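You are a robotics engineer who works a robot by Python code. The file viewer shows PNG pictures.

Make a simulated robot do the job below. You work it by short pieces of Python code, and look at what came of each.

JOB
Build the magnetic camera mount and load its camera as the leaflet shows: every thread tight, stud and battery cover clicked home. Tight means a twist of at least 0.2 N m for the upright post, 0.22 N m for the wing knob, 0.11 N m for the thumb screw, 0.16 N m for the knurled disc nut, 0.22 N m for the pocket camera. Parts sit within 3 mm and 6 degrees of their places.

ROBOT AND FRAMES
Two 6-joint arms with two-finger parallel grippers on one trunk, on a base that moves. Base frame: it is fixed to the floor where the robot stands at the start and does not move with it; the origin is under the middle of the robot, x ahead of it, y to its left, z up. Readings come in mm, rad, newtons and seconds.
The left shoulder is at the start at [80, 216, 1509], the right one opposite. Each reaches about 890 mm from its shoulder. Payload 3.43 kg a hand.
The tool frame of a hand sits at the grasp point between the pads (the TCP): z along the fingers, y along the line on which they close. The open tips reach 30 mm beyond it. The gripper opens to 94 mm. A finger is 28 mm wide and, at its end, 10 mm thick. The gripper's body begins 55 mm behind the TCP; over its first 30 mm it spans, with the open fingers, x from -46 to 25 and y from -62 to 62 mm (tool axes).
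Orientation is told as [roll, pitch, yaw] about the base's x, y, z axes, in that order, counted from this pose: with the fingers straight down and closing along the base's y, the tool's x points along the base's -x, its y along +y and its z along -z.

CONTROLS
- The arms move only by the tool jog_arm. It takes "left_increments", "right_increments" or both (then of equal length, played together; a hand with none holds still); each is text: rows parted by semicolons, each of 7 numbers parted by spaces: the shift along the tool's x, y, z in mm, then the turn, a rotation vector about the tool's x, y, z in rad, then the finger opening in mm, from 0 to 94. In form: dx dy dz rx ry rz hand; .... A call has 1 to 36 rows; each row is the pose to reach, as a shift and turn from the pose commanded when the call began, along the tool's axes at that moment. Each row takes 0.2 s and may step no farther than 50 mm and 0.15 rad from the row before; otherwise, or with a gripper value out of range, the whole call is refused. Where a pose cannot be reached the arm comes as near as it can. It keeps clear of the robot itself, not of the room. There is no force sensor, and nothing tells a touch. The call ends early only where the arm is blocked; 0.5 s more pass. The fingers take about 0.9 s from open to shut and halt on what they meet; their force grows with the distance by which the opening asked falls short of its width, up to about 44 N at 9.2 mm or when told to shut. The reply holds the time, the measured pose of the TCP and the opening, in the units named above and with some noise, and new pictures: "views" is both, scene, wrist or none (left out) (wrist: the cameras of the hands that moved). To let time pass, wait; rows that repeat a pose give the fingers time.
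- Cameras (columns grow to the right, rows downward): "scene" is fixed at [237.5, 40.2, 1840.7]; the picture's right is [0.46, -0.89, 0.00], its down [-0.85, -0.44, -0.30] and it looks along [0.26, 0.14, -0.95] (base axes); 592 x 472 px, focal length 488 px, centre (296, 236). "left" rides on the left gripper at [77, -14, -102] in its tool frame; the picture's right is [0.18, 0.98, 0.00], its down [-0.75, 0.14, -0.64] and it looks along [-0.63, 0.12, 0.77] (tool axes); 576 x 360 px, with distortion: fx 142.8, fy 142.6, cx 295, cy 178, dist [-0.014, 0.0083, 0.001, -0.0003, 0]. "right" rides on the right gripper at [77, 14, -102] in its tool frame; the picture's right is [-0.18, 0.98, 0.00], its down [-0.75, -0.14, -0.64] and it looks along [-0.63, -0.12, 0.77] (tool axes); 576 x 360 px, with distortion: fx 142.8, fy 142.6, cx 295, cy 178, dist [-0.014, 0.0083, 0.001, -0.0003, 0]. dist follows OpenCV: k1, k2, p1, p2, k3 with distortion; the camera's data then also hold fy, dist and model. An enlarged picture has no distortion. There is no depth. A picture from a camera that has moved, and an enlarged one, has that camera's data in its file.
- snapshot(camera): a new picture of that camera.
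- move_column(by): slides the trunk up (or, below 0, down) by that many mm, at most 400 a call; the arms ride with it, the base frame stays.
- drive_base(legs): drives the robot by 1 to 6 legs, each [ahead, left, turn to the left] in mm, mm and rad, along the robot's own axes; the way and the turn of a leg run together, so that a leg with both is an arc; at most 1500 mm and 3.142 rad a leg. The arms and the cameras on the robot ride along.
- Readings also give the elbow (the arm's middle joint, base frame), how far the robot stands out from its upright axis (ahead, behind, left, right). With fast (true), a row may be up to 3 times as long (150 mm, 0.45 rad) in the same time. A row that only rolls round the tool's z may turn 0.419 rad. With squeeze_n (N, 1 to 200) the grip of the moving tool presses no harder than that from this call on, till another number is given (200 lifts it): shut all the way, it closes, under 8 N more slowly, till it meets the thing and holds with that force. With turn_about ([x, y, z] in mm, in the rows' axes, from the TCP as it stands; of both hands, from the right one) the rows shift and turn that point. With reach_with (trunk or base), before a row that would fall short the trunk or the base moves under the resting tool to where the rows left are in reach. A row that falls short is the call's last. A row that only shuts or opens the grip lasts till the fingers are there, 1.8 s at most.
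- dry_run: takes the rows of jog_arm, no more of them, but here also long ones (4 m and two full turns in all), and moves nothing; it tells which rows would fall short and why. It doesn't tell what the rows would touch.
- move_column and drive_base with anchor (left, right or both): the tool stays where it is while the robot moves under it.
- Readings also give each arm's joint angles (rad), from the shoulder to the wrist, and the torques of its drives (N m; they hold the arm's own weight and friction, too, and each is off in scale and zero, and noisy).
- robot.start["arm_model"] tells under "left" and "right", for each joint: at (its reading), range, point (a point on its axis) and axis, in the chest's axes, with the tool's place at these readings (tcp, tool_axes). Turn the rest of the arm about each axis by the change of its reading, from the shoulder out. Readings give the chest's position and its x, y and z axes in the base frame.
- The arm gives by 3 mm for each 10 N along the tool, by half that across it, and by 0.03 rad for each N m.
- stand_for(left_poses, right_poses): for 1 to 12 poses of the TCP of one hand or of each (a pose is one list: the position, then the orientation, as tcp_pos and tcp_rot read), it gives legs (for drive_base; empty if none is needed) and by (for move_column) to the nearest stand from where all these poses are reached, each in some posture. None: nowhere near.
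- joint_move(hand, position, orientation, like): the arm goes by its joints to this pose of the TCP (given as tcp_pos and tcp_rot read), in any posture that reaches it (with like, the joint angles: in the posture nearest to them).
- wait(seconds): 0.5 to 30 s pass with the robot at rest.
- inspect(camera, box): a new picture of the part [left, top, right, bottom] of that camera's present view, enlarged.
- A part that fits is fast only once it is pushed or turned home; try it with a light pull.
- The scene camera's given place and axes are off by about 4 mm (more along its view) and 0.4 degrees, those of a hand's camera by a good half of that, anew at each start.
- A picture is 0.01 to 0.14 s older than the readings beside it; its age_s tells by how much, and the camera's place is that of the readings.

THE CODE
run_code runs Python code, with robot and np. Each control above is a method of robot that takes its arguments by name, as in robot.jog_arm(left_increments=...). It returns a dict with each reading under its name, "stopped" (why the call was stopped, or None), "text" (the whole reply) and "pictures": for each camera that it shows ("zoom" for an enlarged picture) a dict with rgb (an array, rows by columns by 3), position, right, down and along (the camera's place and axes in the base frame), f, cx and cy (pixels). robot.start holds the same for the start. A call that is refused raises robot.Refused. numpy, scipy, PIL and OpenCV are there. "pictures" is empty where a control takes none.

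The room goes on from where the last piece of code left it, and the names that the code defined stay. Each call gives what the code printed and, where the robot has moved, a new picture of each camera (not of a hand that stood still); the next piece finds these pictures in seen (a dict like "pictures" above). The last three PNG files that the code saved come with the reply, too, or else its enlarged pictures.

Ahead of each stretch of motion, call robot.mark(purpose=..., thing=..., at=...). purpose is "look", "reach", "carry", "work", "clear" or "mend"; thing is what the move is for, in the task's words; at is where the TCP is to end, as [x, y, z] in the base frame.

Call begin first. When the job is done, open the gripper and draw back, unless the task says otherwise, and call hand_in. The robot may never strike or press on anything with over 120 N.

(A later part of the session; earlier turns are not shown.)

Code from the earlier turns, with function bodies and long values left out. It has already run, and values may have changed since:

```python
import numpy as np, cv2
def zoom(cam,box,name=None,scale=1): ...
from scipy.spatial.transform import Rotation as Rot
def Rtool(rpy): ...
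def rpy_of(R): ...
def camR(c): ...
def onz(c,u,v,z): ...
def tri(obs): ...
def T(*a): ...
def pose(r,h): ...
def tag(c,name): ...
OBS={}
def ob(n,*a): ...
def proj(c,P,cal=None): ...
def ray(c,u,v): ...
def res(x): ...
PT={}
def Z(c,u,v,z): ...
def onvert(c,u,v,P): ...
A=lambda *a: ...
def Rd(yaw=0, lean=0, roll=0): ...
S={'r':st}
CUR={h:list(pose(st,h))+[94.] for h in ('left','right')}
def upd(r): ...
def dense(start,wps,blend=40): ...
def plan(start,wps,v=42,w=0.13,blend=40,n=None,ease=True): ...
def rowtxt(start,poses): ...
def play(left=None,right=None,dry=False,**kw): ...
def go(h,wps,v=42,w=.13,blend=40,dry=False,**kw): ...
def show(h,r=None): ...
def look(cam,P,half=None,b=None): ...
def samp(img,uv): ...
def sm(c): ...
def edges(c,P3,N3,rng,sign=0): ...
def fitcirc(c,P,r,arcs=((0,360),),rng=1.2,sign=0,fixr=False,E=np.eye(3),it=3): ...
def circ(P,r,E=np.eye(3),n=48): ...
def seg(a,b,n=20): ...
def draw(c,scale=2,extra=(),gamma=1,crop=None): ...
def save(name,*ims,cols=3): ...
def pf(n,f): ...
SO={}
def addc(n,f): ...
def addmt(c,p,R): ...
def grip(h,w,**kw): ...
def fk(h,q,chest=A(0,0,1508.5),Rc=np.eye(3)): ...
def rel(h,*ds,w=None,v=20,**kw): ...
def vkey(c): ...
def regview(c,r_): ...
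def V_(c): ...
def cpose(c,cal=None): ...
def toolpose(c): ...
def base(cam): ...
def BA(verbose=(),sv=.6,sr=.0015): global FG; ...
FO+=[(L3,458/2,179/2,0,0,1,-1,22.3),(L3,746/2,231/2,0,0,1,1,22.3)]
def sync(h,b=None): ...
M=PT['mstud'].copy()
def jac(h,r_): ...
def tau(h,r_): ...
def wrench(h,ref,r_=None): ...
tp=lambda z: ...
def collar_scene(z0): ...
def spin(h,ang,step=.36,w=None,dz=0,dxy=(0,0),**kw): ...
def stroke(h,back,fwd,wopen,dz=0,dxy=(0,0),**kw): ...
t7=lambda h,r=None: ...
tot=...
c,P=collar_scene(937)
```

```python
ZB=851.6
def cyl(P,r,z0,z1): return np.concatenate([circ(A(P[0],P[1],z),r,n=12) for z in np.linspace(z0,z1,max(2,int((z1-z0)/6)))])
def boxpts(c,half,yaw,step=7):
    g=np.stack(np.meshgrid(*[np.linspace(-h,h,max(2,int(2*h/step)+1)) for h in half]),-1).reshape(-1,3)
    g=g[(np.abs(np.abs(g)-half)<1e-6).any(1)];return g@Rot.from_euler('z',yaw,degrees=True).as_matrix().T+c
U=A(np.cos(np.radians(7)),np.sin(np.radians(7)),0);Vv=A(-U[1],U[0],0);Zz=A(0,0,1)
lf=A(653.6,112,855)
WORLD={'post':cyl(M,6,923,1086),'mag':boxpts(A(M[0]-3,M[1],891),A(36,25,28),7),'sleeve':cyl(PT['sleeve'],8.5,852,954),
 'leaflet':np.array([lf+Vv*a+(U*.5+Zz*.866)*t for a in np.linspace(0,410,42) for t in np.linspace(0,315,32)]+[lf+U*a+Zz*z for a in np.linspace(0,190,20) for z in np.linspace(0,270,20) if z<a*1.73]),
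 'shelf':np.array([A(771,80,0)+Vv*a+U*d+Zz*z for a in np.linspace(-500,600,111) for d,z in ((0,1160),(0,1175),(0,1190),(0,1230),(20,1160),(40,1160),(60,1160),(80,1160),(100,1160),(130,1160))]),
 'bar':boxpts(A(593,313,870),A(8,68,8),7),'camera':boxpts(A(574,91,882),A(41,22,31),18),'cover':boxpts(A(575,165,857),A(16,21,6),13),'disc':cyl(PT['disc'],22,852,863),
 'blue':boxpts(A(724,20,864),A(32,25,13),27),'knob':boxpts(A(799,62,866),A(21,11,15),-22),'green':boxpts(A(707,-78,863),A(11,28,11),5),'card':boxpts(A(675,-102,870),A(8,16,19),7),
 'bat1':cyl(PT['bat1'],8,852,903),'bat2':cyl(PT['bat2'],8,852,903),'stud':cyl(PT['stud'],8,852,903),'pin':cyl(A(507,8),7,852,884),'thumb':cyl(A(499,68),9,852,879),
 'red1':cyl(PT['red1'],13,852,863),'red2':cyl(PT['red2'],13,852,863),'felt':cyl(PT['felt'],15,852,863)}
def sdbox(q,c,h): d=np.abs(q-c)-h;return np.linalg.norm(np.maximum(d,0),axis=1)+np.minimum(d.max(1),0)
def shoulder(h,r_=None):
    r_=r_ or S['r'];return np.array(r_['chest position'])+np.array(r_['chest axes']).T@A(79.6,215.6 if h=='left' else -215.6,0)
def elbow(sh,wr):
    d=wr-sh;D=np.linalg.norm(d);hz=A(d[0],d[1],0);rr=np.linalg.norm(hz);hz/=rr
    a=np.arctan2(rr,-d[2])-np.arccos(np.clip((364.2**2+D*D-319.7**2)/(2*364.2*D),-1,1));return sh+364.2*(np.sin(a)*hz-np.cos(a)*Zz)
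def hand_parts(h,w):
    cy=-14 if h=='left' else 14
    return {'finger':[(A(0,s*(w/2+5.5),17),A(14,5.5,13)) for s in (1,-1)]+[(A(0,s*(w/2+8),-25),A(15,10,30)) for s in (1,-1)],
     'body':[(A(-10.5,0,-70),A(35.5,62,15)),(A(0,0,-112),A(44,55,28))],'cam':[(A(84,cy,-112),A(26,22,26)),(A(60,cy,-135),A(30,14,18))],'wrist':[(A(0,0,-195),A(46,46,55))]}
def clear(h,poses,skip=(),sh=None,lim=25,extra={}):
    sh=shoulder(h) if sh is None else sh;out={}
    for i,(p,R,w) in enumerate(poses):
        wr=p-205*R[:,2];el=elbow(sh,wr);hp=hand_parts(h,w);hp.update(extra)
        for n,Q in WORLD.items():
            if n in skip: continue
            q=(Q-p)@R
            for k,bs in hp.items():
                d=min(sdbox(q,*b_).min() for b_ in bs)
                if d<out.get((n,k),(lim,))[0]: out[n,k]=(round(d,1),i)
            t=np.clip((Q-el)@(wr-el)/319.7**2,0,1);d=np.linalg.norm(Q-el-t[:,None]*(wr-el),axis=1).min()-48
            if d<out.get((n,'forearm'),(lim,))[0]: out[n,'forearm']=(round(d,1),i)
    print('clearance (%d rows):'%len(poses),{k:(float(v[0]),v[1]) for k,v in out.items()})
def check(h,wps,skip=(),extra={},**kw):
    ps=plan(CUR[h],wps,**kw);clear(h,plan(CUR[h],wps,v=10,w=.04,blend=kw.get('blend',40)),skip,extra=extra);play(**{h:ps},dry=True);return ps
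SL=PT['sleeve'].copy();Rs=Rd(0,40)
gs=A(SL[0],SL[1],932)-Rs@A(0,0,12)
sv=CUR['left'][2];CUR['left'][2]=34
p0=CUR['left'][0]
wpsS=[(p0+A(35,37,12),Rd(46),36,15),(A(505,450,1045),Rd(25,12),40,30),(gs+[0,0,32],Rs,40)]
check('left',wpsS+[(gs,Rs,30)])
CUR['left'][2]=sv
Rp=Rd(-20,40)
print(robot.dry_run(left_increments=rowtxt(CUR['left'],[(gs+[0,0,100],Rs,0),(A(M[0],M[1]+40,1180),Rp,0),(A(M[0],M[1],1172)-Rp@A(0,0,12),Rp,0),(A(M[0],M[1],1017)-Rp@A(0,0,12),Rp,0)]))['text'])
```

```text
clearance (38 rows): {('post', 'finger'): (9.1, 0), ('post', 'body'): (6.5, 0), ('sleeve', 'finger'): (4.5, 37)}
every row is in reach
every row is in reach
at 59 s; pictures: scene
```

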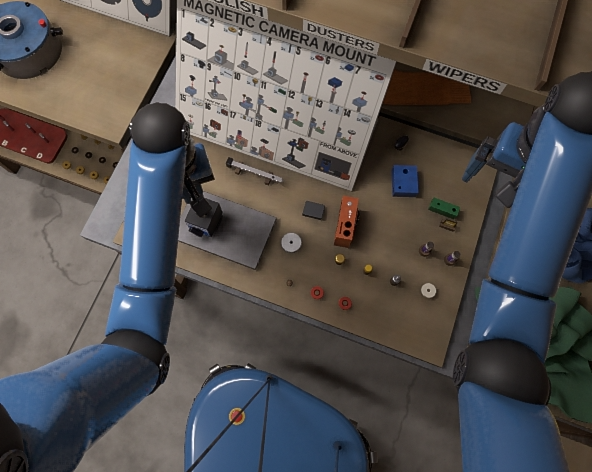

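```python
gs=A(SL[0],SL[1],939)-Rs@A(0,0,18)
robot.mark(purpose='clear',thing='upright post',at=list(p0+A(35,37,12)))
grip('left',34)
robot.mark(purpose='reach',thing='sleeve',at=list(gs))
wpsS[-1]=(gs+[0,0,22],Rs,38)
go('left',wpsS);show('left')
b=base('left');p,R=toolpose(b);print(p,np.degrees(rpy_of(R)))
c=look('left',A(SL[0],SL[1],915),b=b,half=65)
save('a.png',draw(c,2,gamma=.8,extra=[circ(SL,8.5),circ(np.r_[SL[:2],ZB],8.5)]));L8=c
sb=base('scene');S8=look('scene',A(M[0],M[1],1010),b=sb,half=60);save('b.png',draw(S8,2,extra=[circ(np.r_[M[:2],937],12.2),circ(np.r_[M[:2],1086],2.7)]))
```

```text
left t 63.2 pos [490.9 481.2 977.1] err [-1.03  0.76  2.31] rot err deg [0.22 0.12 0.36] w 38.3 
  q [0.757, 0.079, 0.0, 1.559, 0.501, -1.14, -0.85] tau [-0.72, 9.81, 0.52, 7.49, 0.5, 0.32, 0.02] chest z 1508.6
[491.03 481.5  976.75] [  0.3  -39.87   0.14]
at 63 s; pictures: scene, left, a.png, b.png
```

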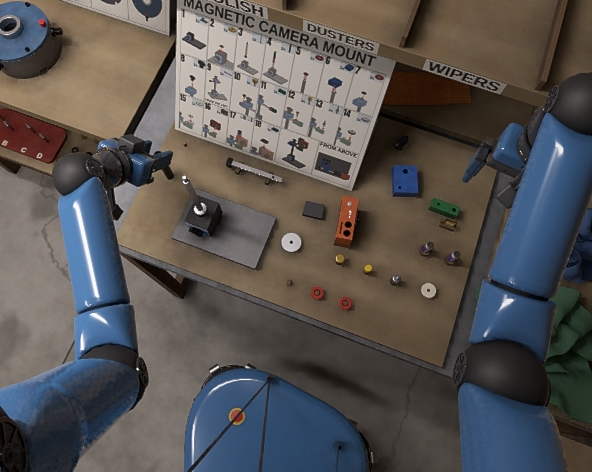

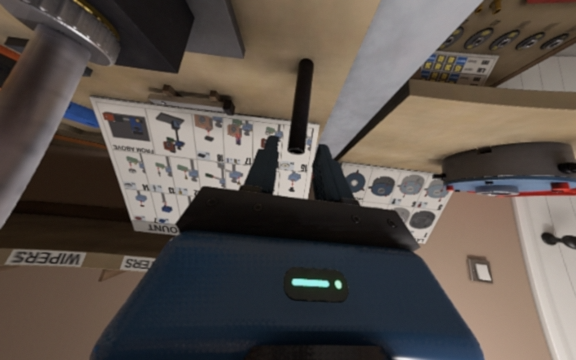

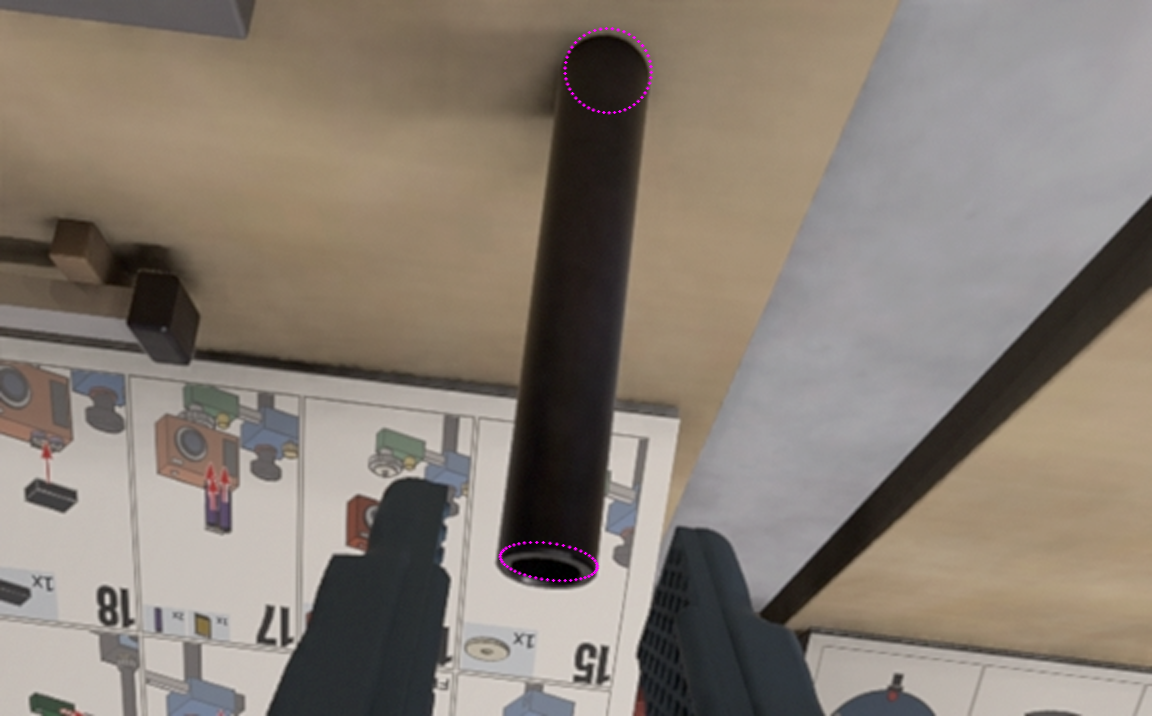

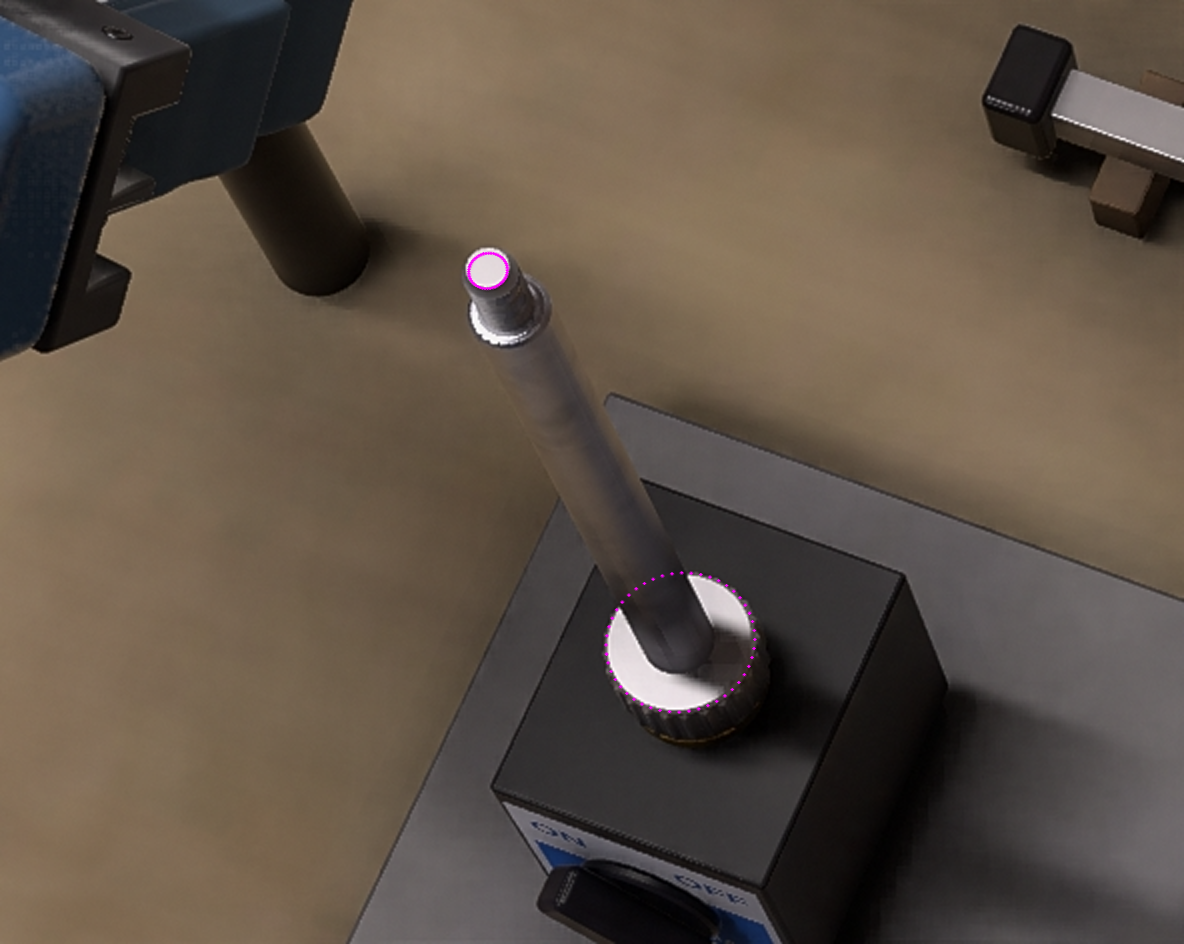

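```python
ob('sleeve',(L8,547,566));ob('plateBL',(L8,247,39))
f=fitcirc(S8,np.r_[M[:2],1086.5],3.0,rng=.8,sign=-1);pf('ptop',f);OBS['ptop']=[f['ob']]
print('post top on axis',onvert(S8,2*f['ob'][1],2*f['ob'][2],M))
f=fitcirc(S8,np.r_[M[:2],937],12.2,arcs=((-170,-20),(110,190)),rng=1);print('collar',onvert(S8,2*f['ob'][1],2*f['ob'][2],M))
print('shoulder',onvert(S8,510,311,M))
BA(['views','sleeve','mstud'])
SL=PT['sleeve'].copy();M=PT['mstud'].copy()
sync('left',L8)
gs=A(SL[0],SL[1],939)-Rs@A(0,0,18)
go('left',[(gs,Rs,28)],v=10);show('left')
grip('left',0,squeeze_n=35);show('left');ref=S['r']
b=base('left');p,R=toolpose(b);print(p,np.degrees(rpy_of(R)))
c=look('left',A(SL[0],SL[1],900),b=b,half=65)
save('a.png',draw(c,2,gamma=.8,extra=[circ(SL,8.5),circ(np.r_[SL[:2],ZB],8.5)]));L9=c
```

```text
ptop [ 448.45  353.02 1086.5 ] r 3.02 mad 0.029
post top on axis [ 448.33  352.84 1086.92]
collar [448.5  352.73 937.56]
shoulder [ 448.35  352.83 1071.92]
scene [2.72 3.87 1.66] [-0.11  0.31 -0.23]
left [  73.27  -15.28 -101.07] [-0.12  0.04 -0.07]
right [ 74.72  15.   -99.32] [-0.05  0.03 -0.01]
left 2.8 true-read [ 0.84 -0.28  0.49] true-camd [-0.12  0.42 -0.6 ] [ 0.01 -0.01 -0.02]
left 63.2 true-read [-0.52  0.29 -0.47] true-camd [-1.04 -0.9   0.94] [ 0.    0.03 -0.02]
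left 0.0 true-read [ 0.93 -0.41  1.03] true-camd [-0.65  0.48  0.16] [ 0.02 -0.01 -0.02]
left 7.6 true-read [ 0.03  0.04 -0.04] true-camd [-0.08 -0.12  0.13] [ 0. -0.  0.]
left 9.1 true-read [0.28 0.6  0.02] true-camd [-0.83 -0.31  0.13] [ 0. -0. -0.]
left 18.8 true-read [-0.79 -0.13 -0.76] true-camd [-0.21  1.02 -0.07] [-0.01  0.01  0.01]
left 13.5 true-read [ 0.22 -0.31 -0.97] true-camd [-0.3   0.87  1.09] [ 0.02 -0.   -0.02]
right 0.0 true-read [ 0.29 -0.21  0.52] true-camd [-0.74  0.22 -0.8 ] [-0.01  0.01  0.01]
[ 1.02 13.53] 0.48469115131825946
mstud [448.32 352.87 932.59] [0.04, 0.05, 0.03]
sleeve [503.63 480.33 954.55] [0.45, 0.37, 0.14, 0.07, 0.09]
finger res [ 0.1   0.87 -0.04  0.24  0.54 -0.66  0.29 -1.17  0.67 -0.65 -0.25  0.42 -0.72 -0.08  0.47  0.26  0.16  0.21  0.38 -0.32 -0.78  0.22 -0.23 -0.21]
left sync [490.38 481.49 976.63] d [-1.55  1.05  1.84] rot [0.23 0.16 0.32]
left t 64.9 pos [494.1 479.4 953.6] err [ 2.04 -0.93  0.81] rot err deg [ 0.04 -0.34 -0.19] w 32.5 
  q [0.756, 0.087, 0.0, 1.471, 0.532, -1.07, -0.902] tau [-0.74, 9.89, 0.62, 7.5, 0.53, 0.2, 0.01] chest z 1508.6
left t 65.9 pos [493.7 479.3 953.7] err [ 1.64 -1.03  0.91] rot err deg [ 0.13 -0.34 -0.12] w 17.1 
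  q [0.756, 0.086, 0.0, 1.471, 0.532, -1.068, -0.902] tau [-0.67, 8.65, 0.49, 7.27, 0.49, 0.21, -0.05] chest z 1508.6
[493.62 479.61 953.04] [  0.24 -40.34  -0.25]
at 66 s; pictures: scene, left, a.png
```

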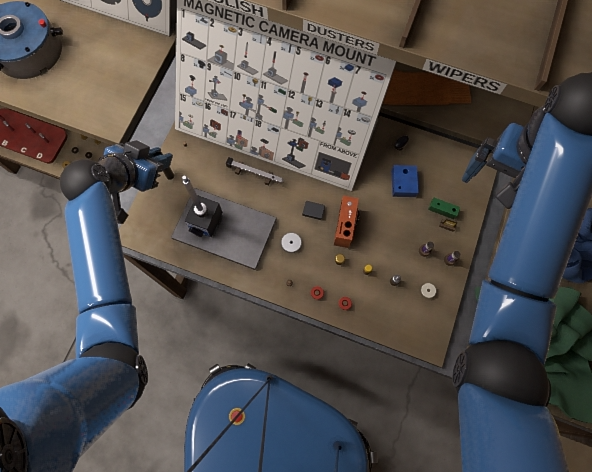

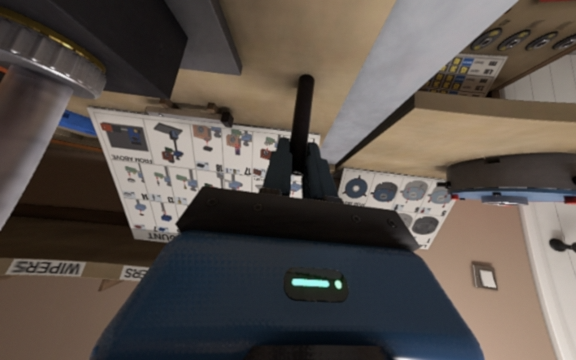

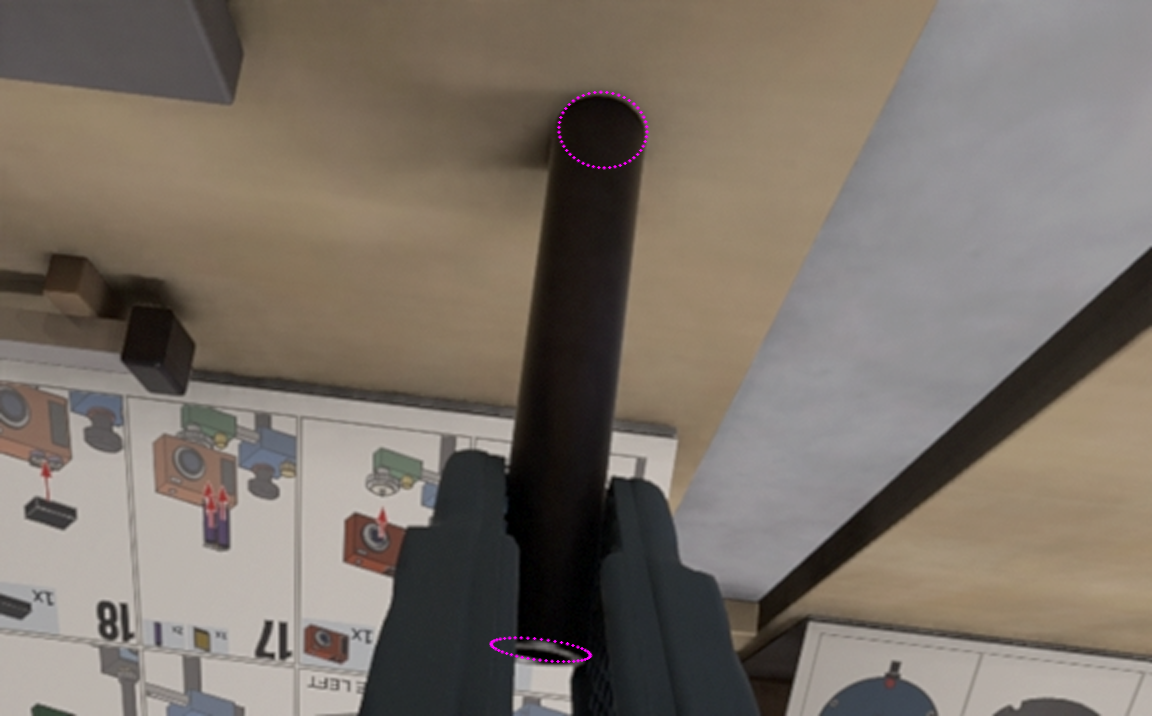

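```python
Bt=(np.r_[SL[:2],852.3]-p)@R;Tt=(SL-p)@R;print(Bt,Tt);Bt[1]=Tt[1]=0;ax=(Tt-Bt)/np.linalg.norm(Tt-Bt);ln=np.degrees(np.arctan2(-ax[0],-ax[2]));print(ln)
Rp=Rd(-25,ln);print(Rp@ax)
sync('left',L9)
at=lambda P,R_,t:np.array(P,float)-R_@t
robot.mark(purpose='carry',thing='sleeve',at=list(at(np.r_[M[:2],938],Rp,Bt)))
wps=[(CUR['left'][0]+[0,0,60],Rd(-2,ln),0,40),(at(A(475,410,1108),Rp,Bt),Rd(-20,ln),0,50),(at(A(M[0],M[1],1091),Rp,Bt),Rp,0)]
ps=check('left',wps,skip=('sleeve',))
for P_,R_,w_ in ps[-8:]: print(P_+R_@Bt)
play(left=ps);show('left');ref=S['r']
b=base('left');p,R=toolpose(b);print(p,np.degrees(rpy_of(R)),p+R@Bt,R@ax)
c=look('left',A(M[0],M[1],1085),b=b,half=30);ex=[circ(p+R@Bt,8.5),circ(np.r_[M[:2],1087],3),circ(np.r_[M[:2],1072],6)]
save('a.png',draw(c,2,gamma=.8,extra=ex));L10=c
sb=base('scene');S10=look('scene',A(M[0],M[1],1085),b=sb);save('b.png',draw(S10,3,extra=ex,gamma=.7,crop=(A(M[0],M[1],1085),300)))
```

```text
[57.58  0.41 83.27] [-8.6   0.73  5.33]
40.34161573385382
[-0.  0.  1.]
left sync [493.62 479.61 953.04] d [ 1.56 -0.71  0.25] rot [ 0.18 -0.34 -0.1 ]
clearance (34 rows): {}
every row is in reach
[498.88 467.65 945.53]
[493.88 455.41 980.44]
[ 488.85  443.19 1015.34]
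[ 483.78  430.99 1050.24]
[ 477.49  416.15 1083.95]
[ 464.49  387.53 1100.65]
[ 452.93  362.75 1093.9 ]
[ 448.32  352.87 1091.  ]
left t 68.4 pos [ 439.4  358.8 1191.3] err [ 0.15  1.7  -0.44] rot err deg [-0.4  -0.25 -0.03] w 17.0 
  q [0.7, 0.061, 0.0, 2.295, 0.682, -1.92, -0.749] tau [-1.02, 7.58, 0.55, 5.94, 0.62, 0.52, -0.02] chest z 1508.6
[ 439.4   358.55 1191.21] [ -0.32 -40.75 -24.76] [ 448.94  353.63 1090.54] [-0.    0.01  1.  ]
at 68 s; pictures: scene, left, a.png, b.png
```

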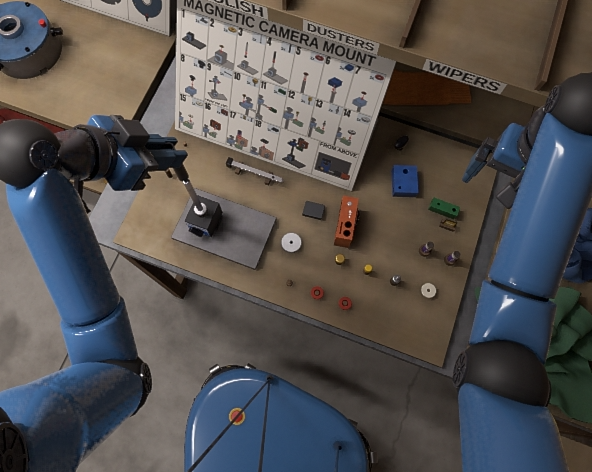

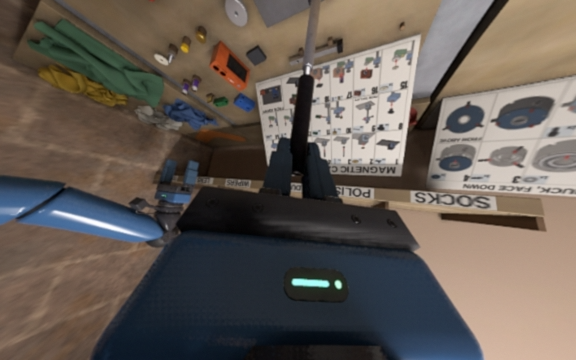

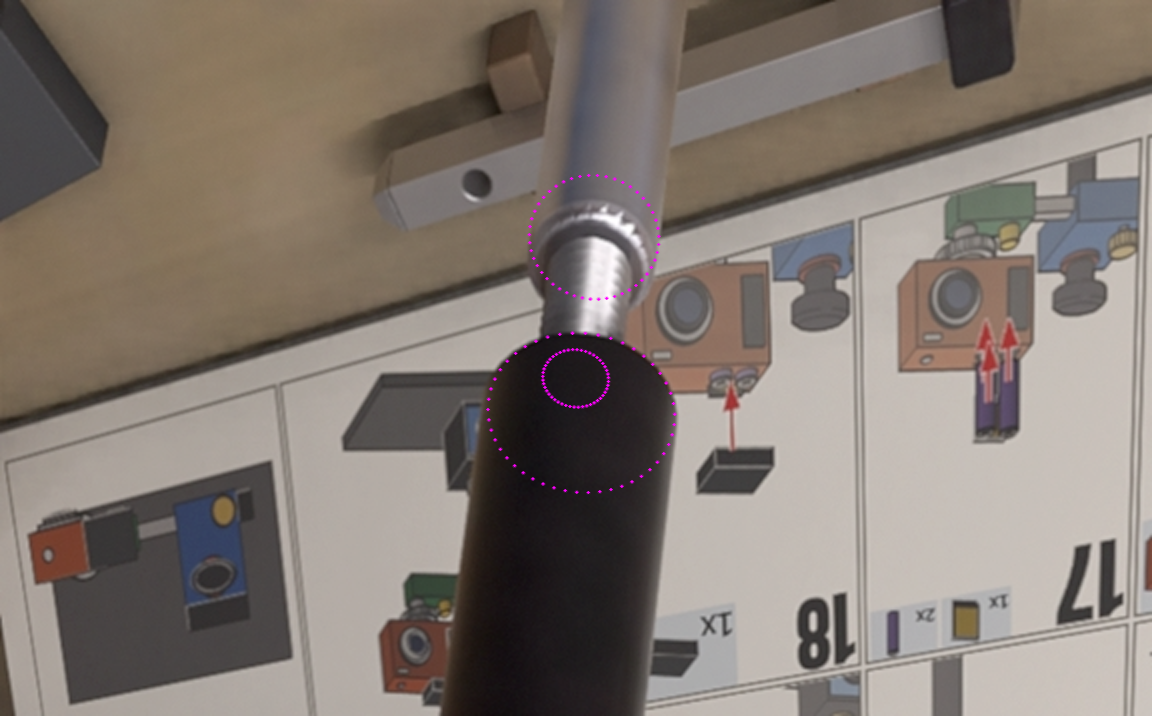

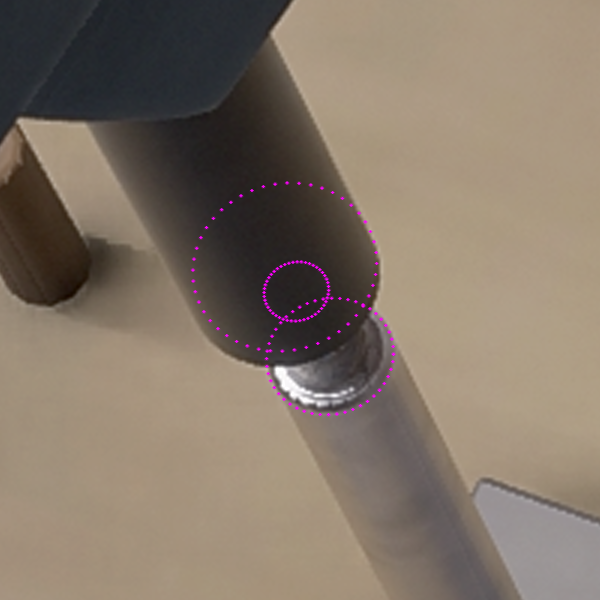

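```python
def silh(c,P,r,z0,z1,rng=2.0,sides=(1,-1),n=15,sign=0,fixr=False):
    o,_=cpose(c);P=np.array(P[:2],float);d=P-o[:2];D=np.linalg.norm(d);d/=D;nn=A(-d[1],d[0],0)
    zs=np.linspace(z0,z1,n);C=np.c_[np.tile(P,(n,1)),zs];off=0;k=D/np.sqrt(D*D-r*r);e={}
    for it in range(2):
        for s in sides:
            Q,g=edges(c,C+(off+s*r*k)*nn,np.tile(s*nn,(n,1)),rng if it==0 else .6,sign);e[s]=(Q-C)@nn
            if it==1: c.setdefault('ov',[]).append(Q)
        if len(sides)==2: off=np.median(e[1]+e[-1])/2;r=np.median(e[1]-e[-1])/2/k
        else: off=np.median(e[sides[0]])-sides[0]*r*k
    return dict(n=nn[:2],d=nn[:2]@P+off,off=round(float(off),2),r=round(float(r),2))
def cross(a,b_): return np.linalg.solve(np.array([a['n'],b_['n']]),[a['d'],b_['d']])
a1=silh(L10,M,6,1050,1068);a2=silh(S10,M,6,1040,1066);b1_=silh(L10,M+[.3,.5,0],8.7,1093,1108);b2_=silh(S10,M,8.7,1093,1105)
print(a1,a2,b1_,b2_,sep='\n');print('post',cross(a1,a2),'sleeve',cross(b1_,b2_))
save('a.png',draw(S10,3,gamma=.7,crop=(A(M[0],M[1],1080),300)),draw(L10,2,gamma=.7,crop=(A(M[0],M[1],1080),300)))
```

```text
{'n': array([0.33, 0.95]), 'd': np.float64(479.6979004553653), 'off': 0.01, 'r': 5.93}
{'n': array([-0.83,  0.56]), 'd': np.float64(-175.7813334884814), 'off': -0.11, 'r': 5.94}
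{'n': array([0.32, 0.95]), 'd': np.float64(479.19973637534326), 'off': 0.27, 'r': 8.82}
{'n': array([-0.83,  0.56]), 'd': np.float64(-175.22600384204958), 'off': 0.44, 'r': 8.79}
post [448.44 352.84] sleeve [448.37 353.74]
at 68 s; pictures: a.png
```

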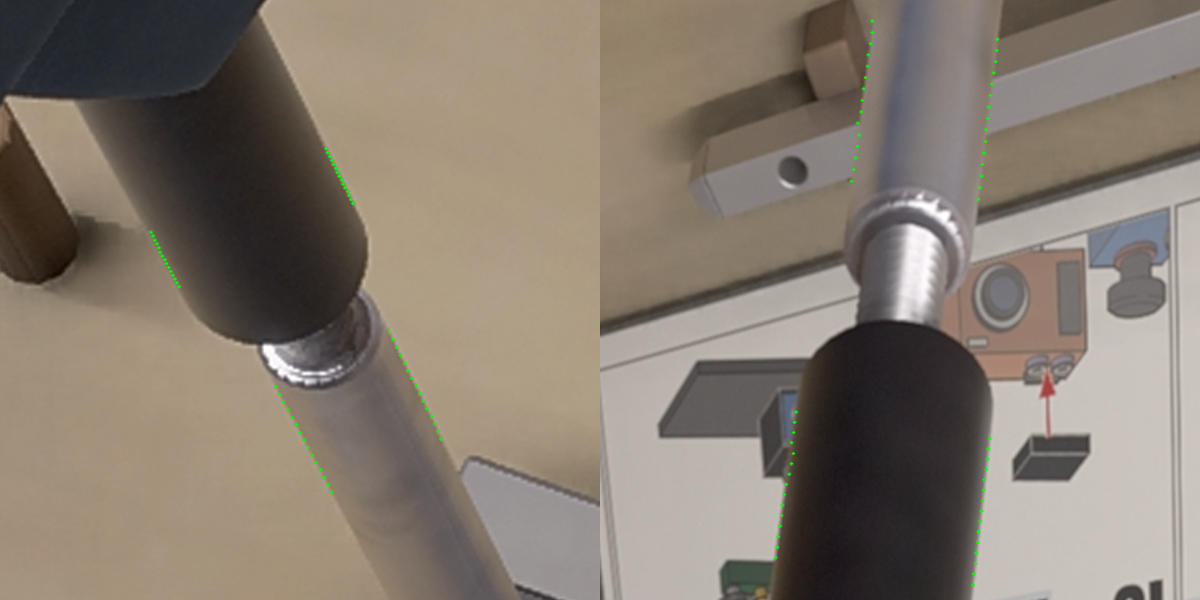

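```python
sync('left',L10)
pb=CUR['left'][0]+CUR['left'][1]@Bt
CUR['left'][0]=CUR['left'][0]+np.r_[cross(b1_,b2_)-cross(a1,a2)+M[:2]-pb[:2],0]
go('left',[(at(A(M[0],M[1],1086),Rp,Bt),Rp,0,0),(at(A(M[0],M[1],1064),Rp,Bt),Rp,0)],v=7);show('left');wv=wrench('left',ref);print(wv)
if abs(wv[2])<6 and np.linalg.norm(wv[:2])<8:
    go('left',[(at(A(M[0],M[1],939),Rp,Bt),Rp,0)],v=16);show('left')
b=base('left');p,R=toolpose(b);print(p+R@Bt,R@ax)
c=look('left',p+R@Bt,b=b,half=30);ex=[circ(p+R@Bt,8.8),circ(np.r_[M[:2],937.3],12.2)]
save('a.png',draw(c,2,gamma=.8,extra=ex))
sb=base('scene');S11=look('scene',p+R@Bt,b=sb);save('b.png',draw(S11,3,extra=ex,gamma=.7,crop=(p+R@Bt,250)))
```

```text
left sync [ 439.4   358.55 1191.21] d [ 0.15  1.45 -0.53] rot [-0.39 -0.27  0.03]
left t 69.8 pos [ 438.4  357.4 1165.6] err [-0.85  0.3   0.86] rot err deg [ 0.07  0.04 -0.  ] w 17.0 
  q [0.691, 0.014, 0.0, 2.255, 0.653, -1.852, -0.805] tau [-0.82, 7.94, 0.61, 6.49, 0.64, 0.37, 0.03] chest z 1508.6
[-1.17  0.11  2.08  0.01  0.19  0.01]
left t 72.2 pos [ 439.   357.6 1043. ] err [-0.25  0.5   3.26] rot err deg [ 0.04 -0.01 -0.12] w 17.0 
  q [0.693, -0.117, 0.0, 1.97, 0.627, -1.52, -1.054] tau [0.48, 6.5, 0.48, 7.14, 0.24, 0.31, -0.14] chest z 1508.6
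[447.93 353.22 941.4 ] [ 0. -0.  1.]
at 72 s; pictures: scene, left, a.png, b.png
```

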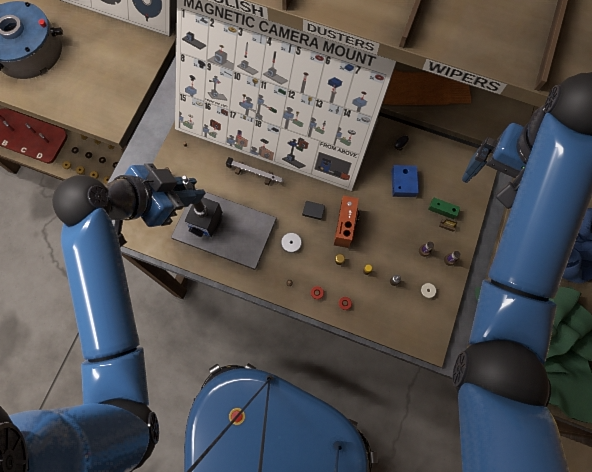

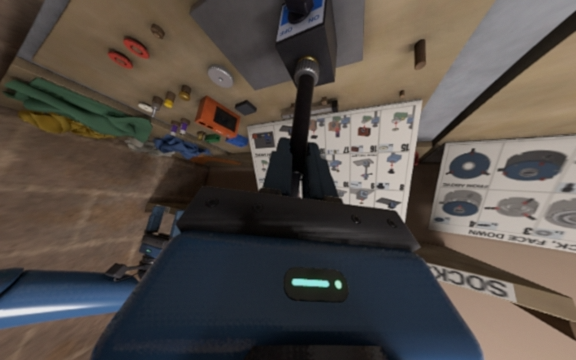

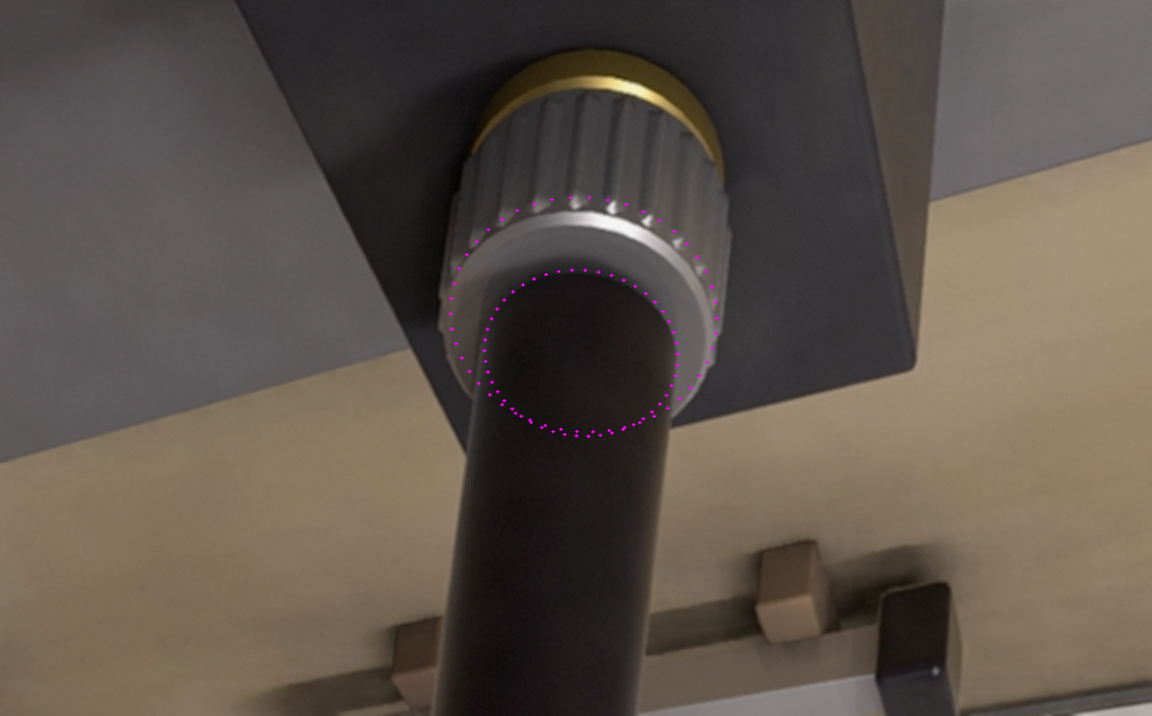

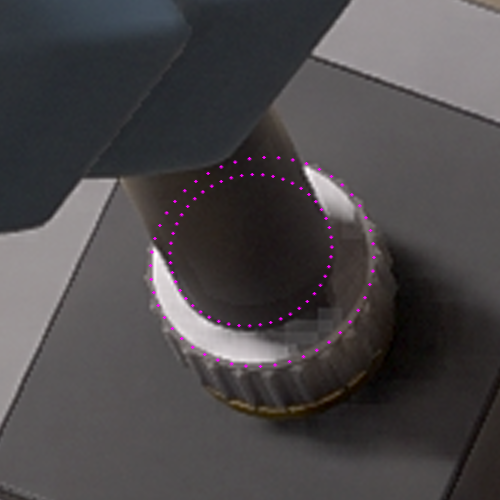

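```python
rel('left',(0,0,-3.5),v=4);show('left')
WORLD['sleeve']=cyl(M,8.8,937,1040);WORLD['peg']=cyl(SL,5,852,885)
LV=(A(484,515,1080),Rd(-25,50),40)
robot.mark(purpose='clear',thing='sleeve',at=list(LV[0]))
grip('left',40)
p0,Ra,_=CUR['left']
wl=[(p0-Ra[:,2]*0+A(-50,23,12),Ra,44,25),(A(410,450,1075),Rd(-25,46),44,40),LV]
R1p=PT['red1'].copy();print(R1p)
wr=[(A(450,50,1010),Rd(-8),50,60),(A(R1p[0],R1p[1],922),Rd(-10),40)]
pl_=check('left',wl);pr_=check('right',wr)
```

```text
left t 72.7 pos [ 437.9  357.8 1040.2] err [-1.35  0.7   3.96] rot err deg [ 0.05 -0.21  0.02] w 17.0 
  q [0.695, -0.117, 0.0, 1.963, 0.63, -1.511, -1.063] tau [-0.09, 3.44, 0.47, 4.85, -0.76, -0.14, -0.1] chest z 1507.7
[420.18  77.48 863.08]
clearance (24 rows): {('post', 'finger'): (12.3, 0), ('post', 'body'): (23.9, 0), ('sleeve', 'finger'): (9.8, 0)}
every row is in reach
clearance (41 rows): {}
every row is in reach
at 74 s; pictures: scene, left
```

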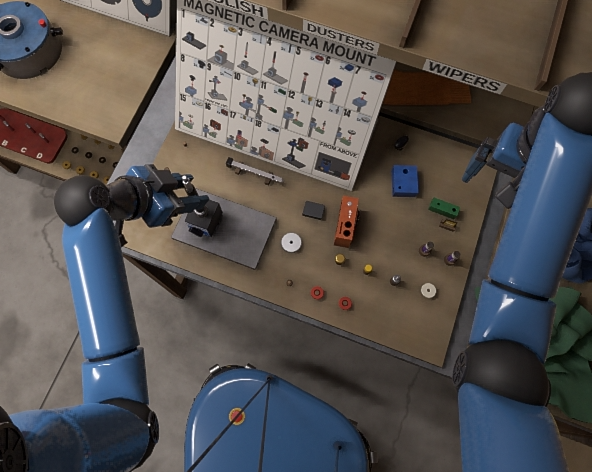

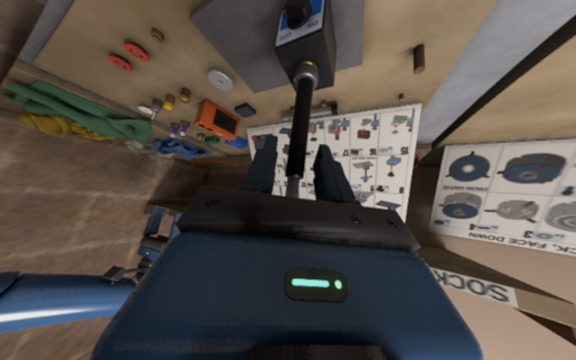

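```python
robot.mark(purpose='reach',thing='red washer',at=[420,77.5,888])
play(left=pl_,right=pr_);show('left');show('right')
b=base('right');p,R=toolpose(b);print(p,np.degrees(rpy_of(R)))
ims=[];RF={}
for n,r_ in (('red1',12.9),('red2',12.9),('felt',15),('disc',20.6)):
    c=look('right',PT[n],b=b);RF[n]=f=fitcirc(c,PT[n],r_,rng=2);pf(n,f);print('   ',f['P']-PT[n]);ims.append(draw(c,2,crop=(PT[n],200),gamma=.8))
save('a.png',*ims,cols=4)
Ra1=look('right',A(440,300,900),b=b,half=90);save('b.png',draw(Ra1,2,gamma=.7,extra=[PT[k] for k in ('magFL','magFR','magBR','magFRb','magBRb','plateFL','plateFR','plateBR')]))
Ra2=look('right',p+R@A(0,0,28),b=b);save('c.png',draw(Ra2,2,gamma=.7,extra=[p+R@A(13.5,s*21,30) for s in (1,-1)]))
```

```text
left t 76.7 pos [ 482.4  515.9 1081. ] err [-1.6  0.9  1. ] rot err deg [ 0.04  0.34 -0.23] w 40.1 
  q [0.951, 0.272, 0.0, 1.555, 0.85, -1.602, -1.26] tau [-0.65, 12.1, 0.53, 7.0, 0.94, 0.06, -0.02] chest z 1507.6
right t 76.7 pos [419.  78. 923.] err [-1.18  0.52  1.  ] rot err deg [-0.02 -0.11 -0.37] w 43.9 
  q [-0.714, 0.265, 0.0, 1.3, -0.002, -1.56, 0.894] tau [0.55, 15.84, 0.2, 4.58, -0.01, 0.41, -0.16] chest z 1507.6
[419.04  77.94 922.98] [  0.    -0.21 -10.33]
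red1 [419.44  77.73 863.08] r 12.9 mad 0.06
    [-0.74  0.26  0.  ]
red2 [426.21  18.45 862.92] r 12.75 mad 0.335
    [-1.18  0.5   0.  ]
felt [ 529.65 -119.9   863.22] r 14.79 mad 0.461
    [0.43 0.84 0.  ]
disc [488.28 172.84 862.49] r 20.36 mad 0.123
    [-1.89 -0.51  0.  ]
at 77 s; pictures: scene, right, left, a.png, b.png, c.png
```

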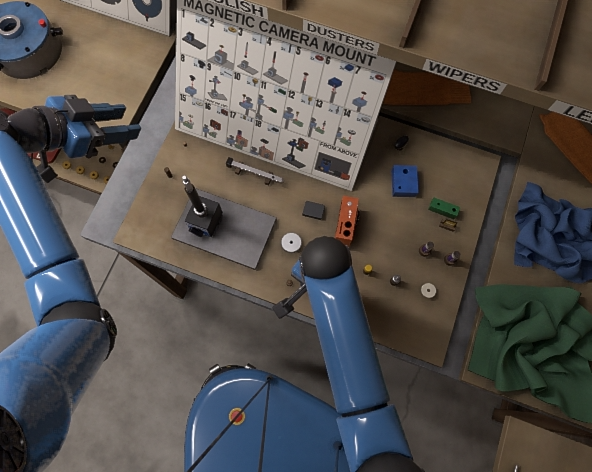

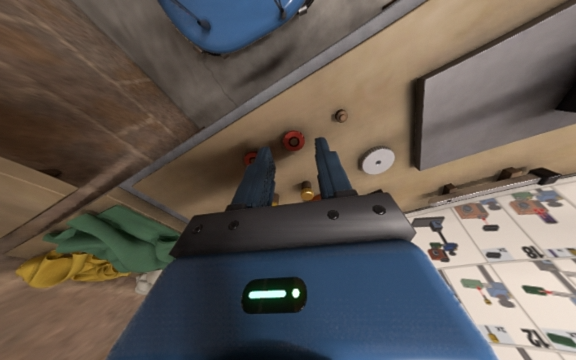

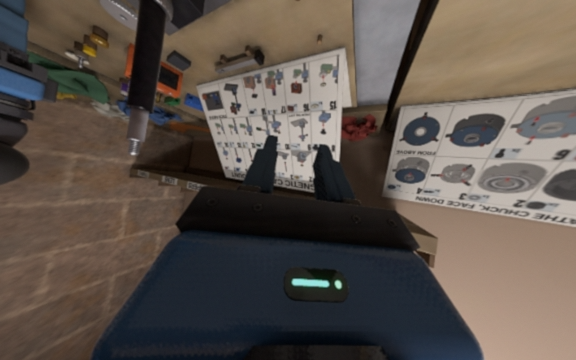

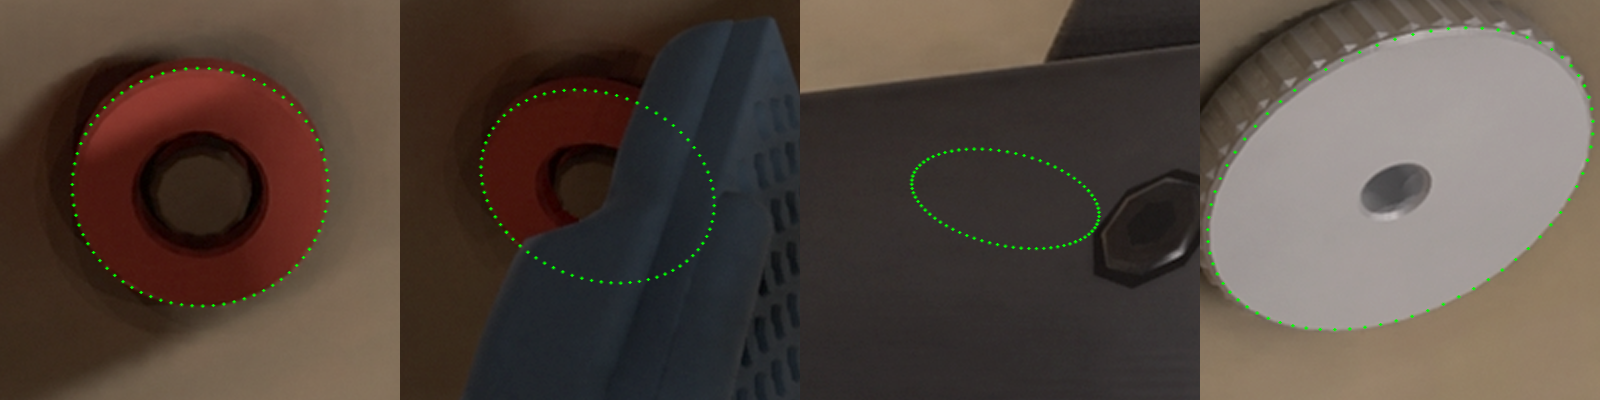

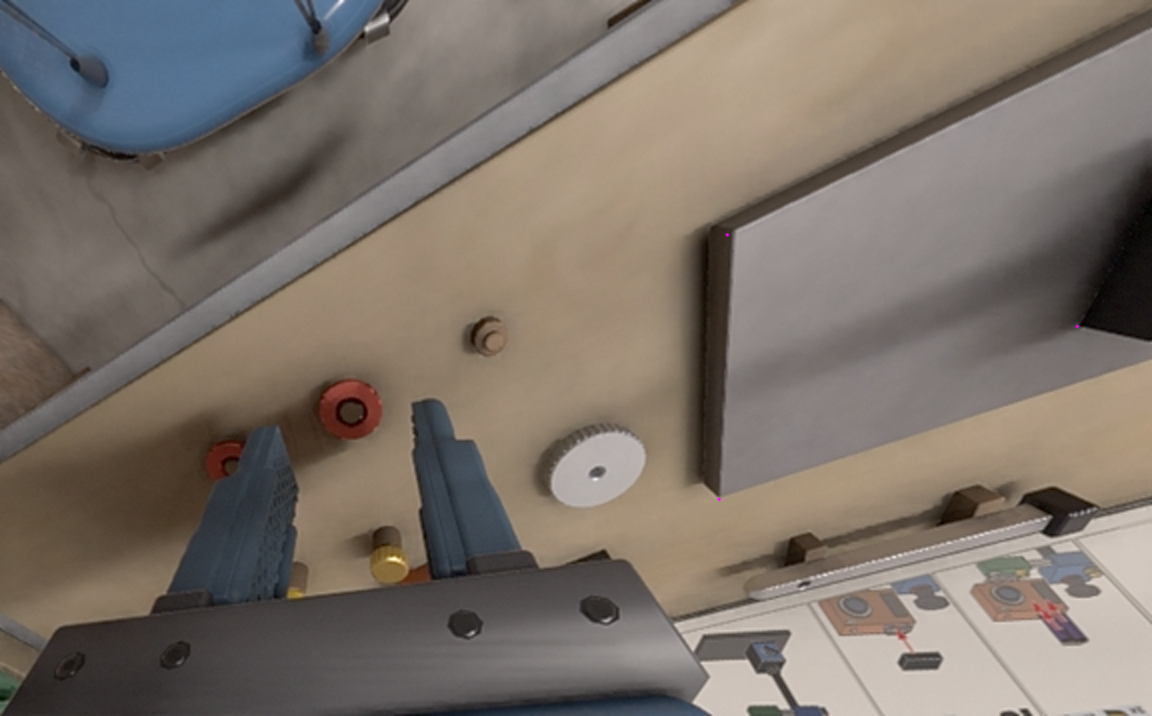

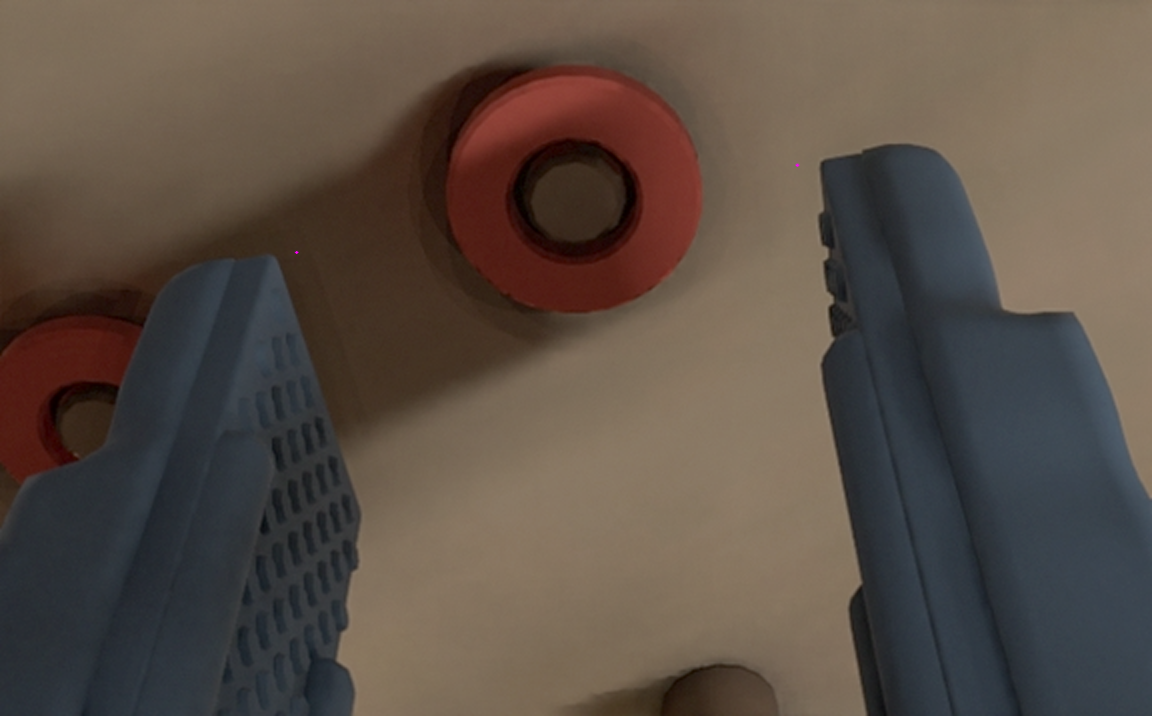

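```python
addc('red1',RF['red1']);OBS['disc']=[SO['disc',22]['ob'],OBS['disc'][1],RF['disc']['ob']]
ob('plateFR',(Ra1,733,230));ob('plateBR',(Ra1,720,494));ob('magFRb',(Ra1,1081,325))
FO+=[(Ra2,274/2,256/2,0,0,1,-1,43.9),(Ra2,821/2,162/2,0,0,1,1,43.9),(Ra2,360/2,518/2,0,0,-1,-1,43.9)]
BA(['views','red1','red2','disc','mstud','plateFR'])
sync('right',Ra1)
W=PT['red1']+[0,0,24.5]
go('right',[(W,Rd(-10),36)],v=16);show('right')
grip('right',0,squeeze_n=25);show('right')
b=base('right');p,R=toolpose(b);print(p)
c=look('right',PT['red1'],b=b);f2=fitcirc(c,PT['red1'],12.9,arcs=((-60,40),(120,220)),rng=1.5);pf('rim',f2);print('in tool',(f2['P']-p)@R)
save('a.png',draw(c,2))
```

```text
scene [2.36 5.6  3.66] [-0.   0.3 -0.2]
left [  73.38  -15.05 -100.89] [-0.16 -0.05 -0.11]
right [ 74.59  13.94 -99.63] [0.15 0.4  0.09]
left 2.8 true-read [ 1.02 -0.21  0.41] true-camd [ 0.07  0.49 -0.68] [ 0.05 -0.03  0.02]
left 63.2 true-read [-0.39  0.3  -0.63] true-camd [-0.91 -0.9   0.77] [ 0.    0.02 -0.01]
left 0.0 true-read [ 0.83 -0.16  1.22] true-camd [-0.76  0.74  0.35] [-0.05 -0.02 -0.07]
left 7.6 true-read [ 0.03  0.04 -0.04] true-camd [-0.08 -0.12  0.13] [-0.  0.  0.]
left 9.1 true-read [0.27 0.69 0.02] true-camd [-0.84 -0.21  0.13] [ 0.  0. -0.]
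left 18.8 true-read [-0.61 -0.11 -1.06] true-camd [-0.03  1.05 -0.37] [-0.02 -0.01  0.01]
left 13.5 true-read [ 0.17 -0.34 -1.06] true-camd [-0.35  0.84  1.  ] [ 0.01  0.01 -0.02]
right 76.7 true-read [-0.17 -0.35  2.69] true-camd [-0.33 -0.11  2.78] [0.4  0.02 0.1 ]
right 0.0 true-read [ 0.36 -0.34  0.03] true-camd [-0.68  0.09 -1.29] [-0.11 -0.02 -0.06]
[ 1.   13.57] 7.466008492459602
plateFR [404.4  213.61 866.5 ] [1.59, 0.56, 1.32]
red1 [419.78  77.92 864.32] [0.22, 0.05, 0.25, 0.12]
disc [489.17 174.2  864.54] [0.55, 0.13, 0.48]
mstud [448.44 353.03 932.28] [0.02, 0.04, 0.04]
red2 [427.09  18.74 863.92] [0.01, 0.01]
finger res [-0.05  0.8  -0.09  0.46  0.74 -0.6   0.33 -0.83  0.54 -0.35 -0.53  1.34 -1.08  0.09 -0.13  0.62  0.04  0.15  0.4  -0.31 -0.85  0.18 -0.27 -0.22  0.33  0.26
  0.53 -0.54  0.3  -1.33]
right sync [418.83  77.65 925.69] d [-1.36  0.17  3.69] rot [ 0.36 -0.19 -0.23]
right t 77.9 pos [421.1  77.4 888.7] err [ 1.32 -0.52 -0.12] rot err deg [-0.24  0.28  0.2 ] w 36.0 
  q [-0.71, 0.298, 0.0, 1.134, 0.0, -1.44, 0.881] tau [-0.03, 14.96, 0.4, 4.57, -0.06, 0.33, -0.1] chest z 1507.6
right t 79.1 pos [420.6  77.3 888.4] err [ 0.82 -0.62 -0.42] rot err deg [-0.23  0.33  0.2 ] w 24.8 
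  q [-0.712, 0.298, 0.0, 1.134, 0.0, -1.44, 0.883] tau [0.64, 15.88, 0.24, 4.78, 0.03, 0.16, -0.12] chest z 1507.6
[420.6   77.59 888.14]
rim [419.8   77.56 864.32] r 13.54 mad 0.069
in tool [ 0.68 -0.01 23.82]
at 79 s; pictures: scene, right, a.png
```

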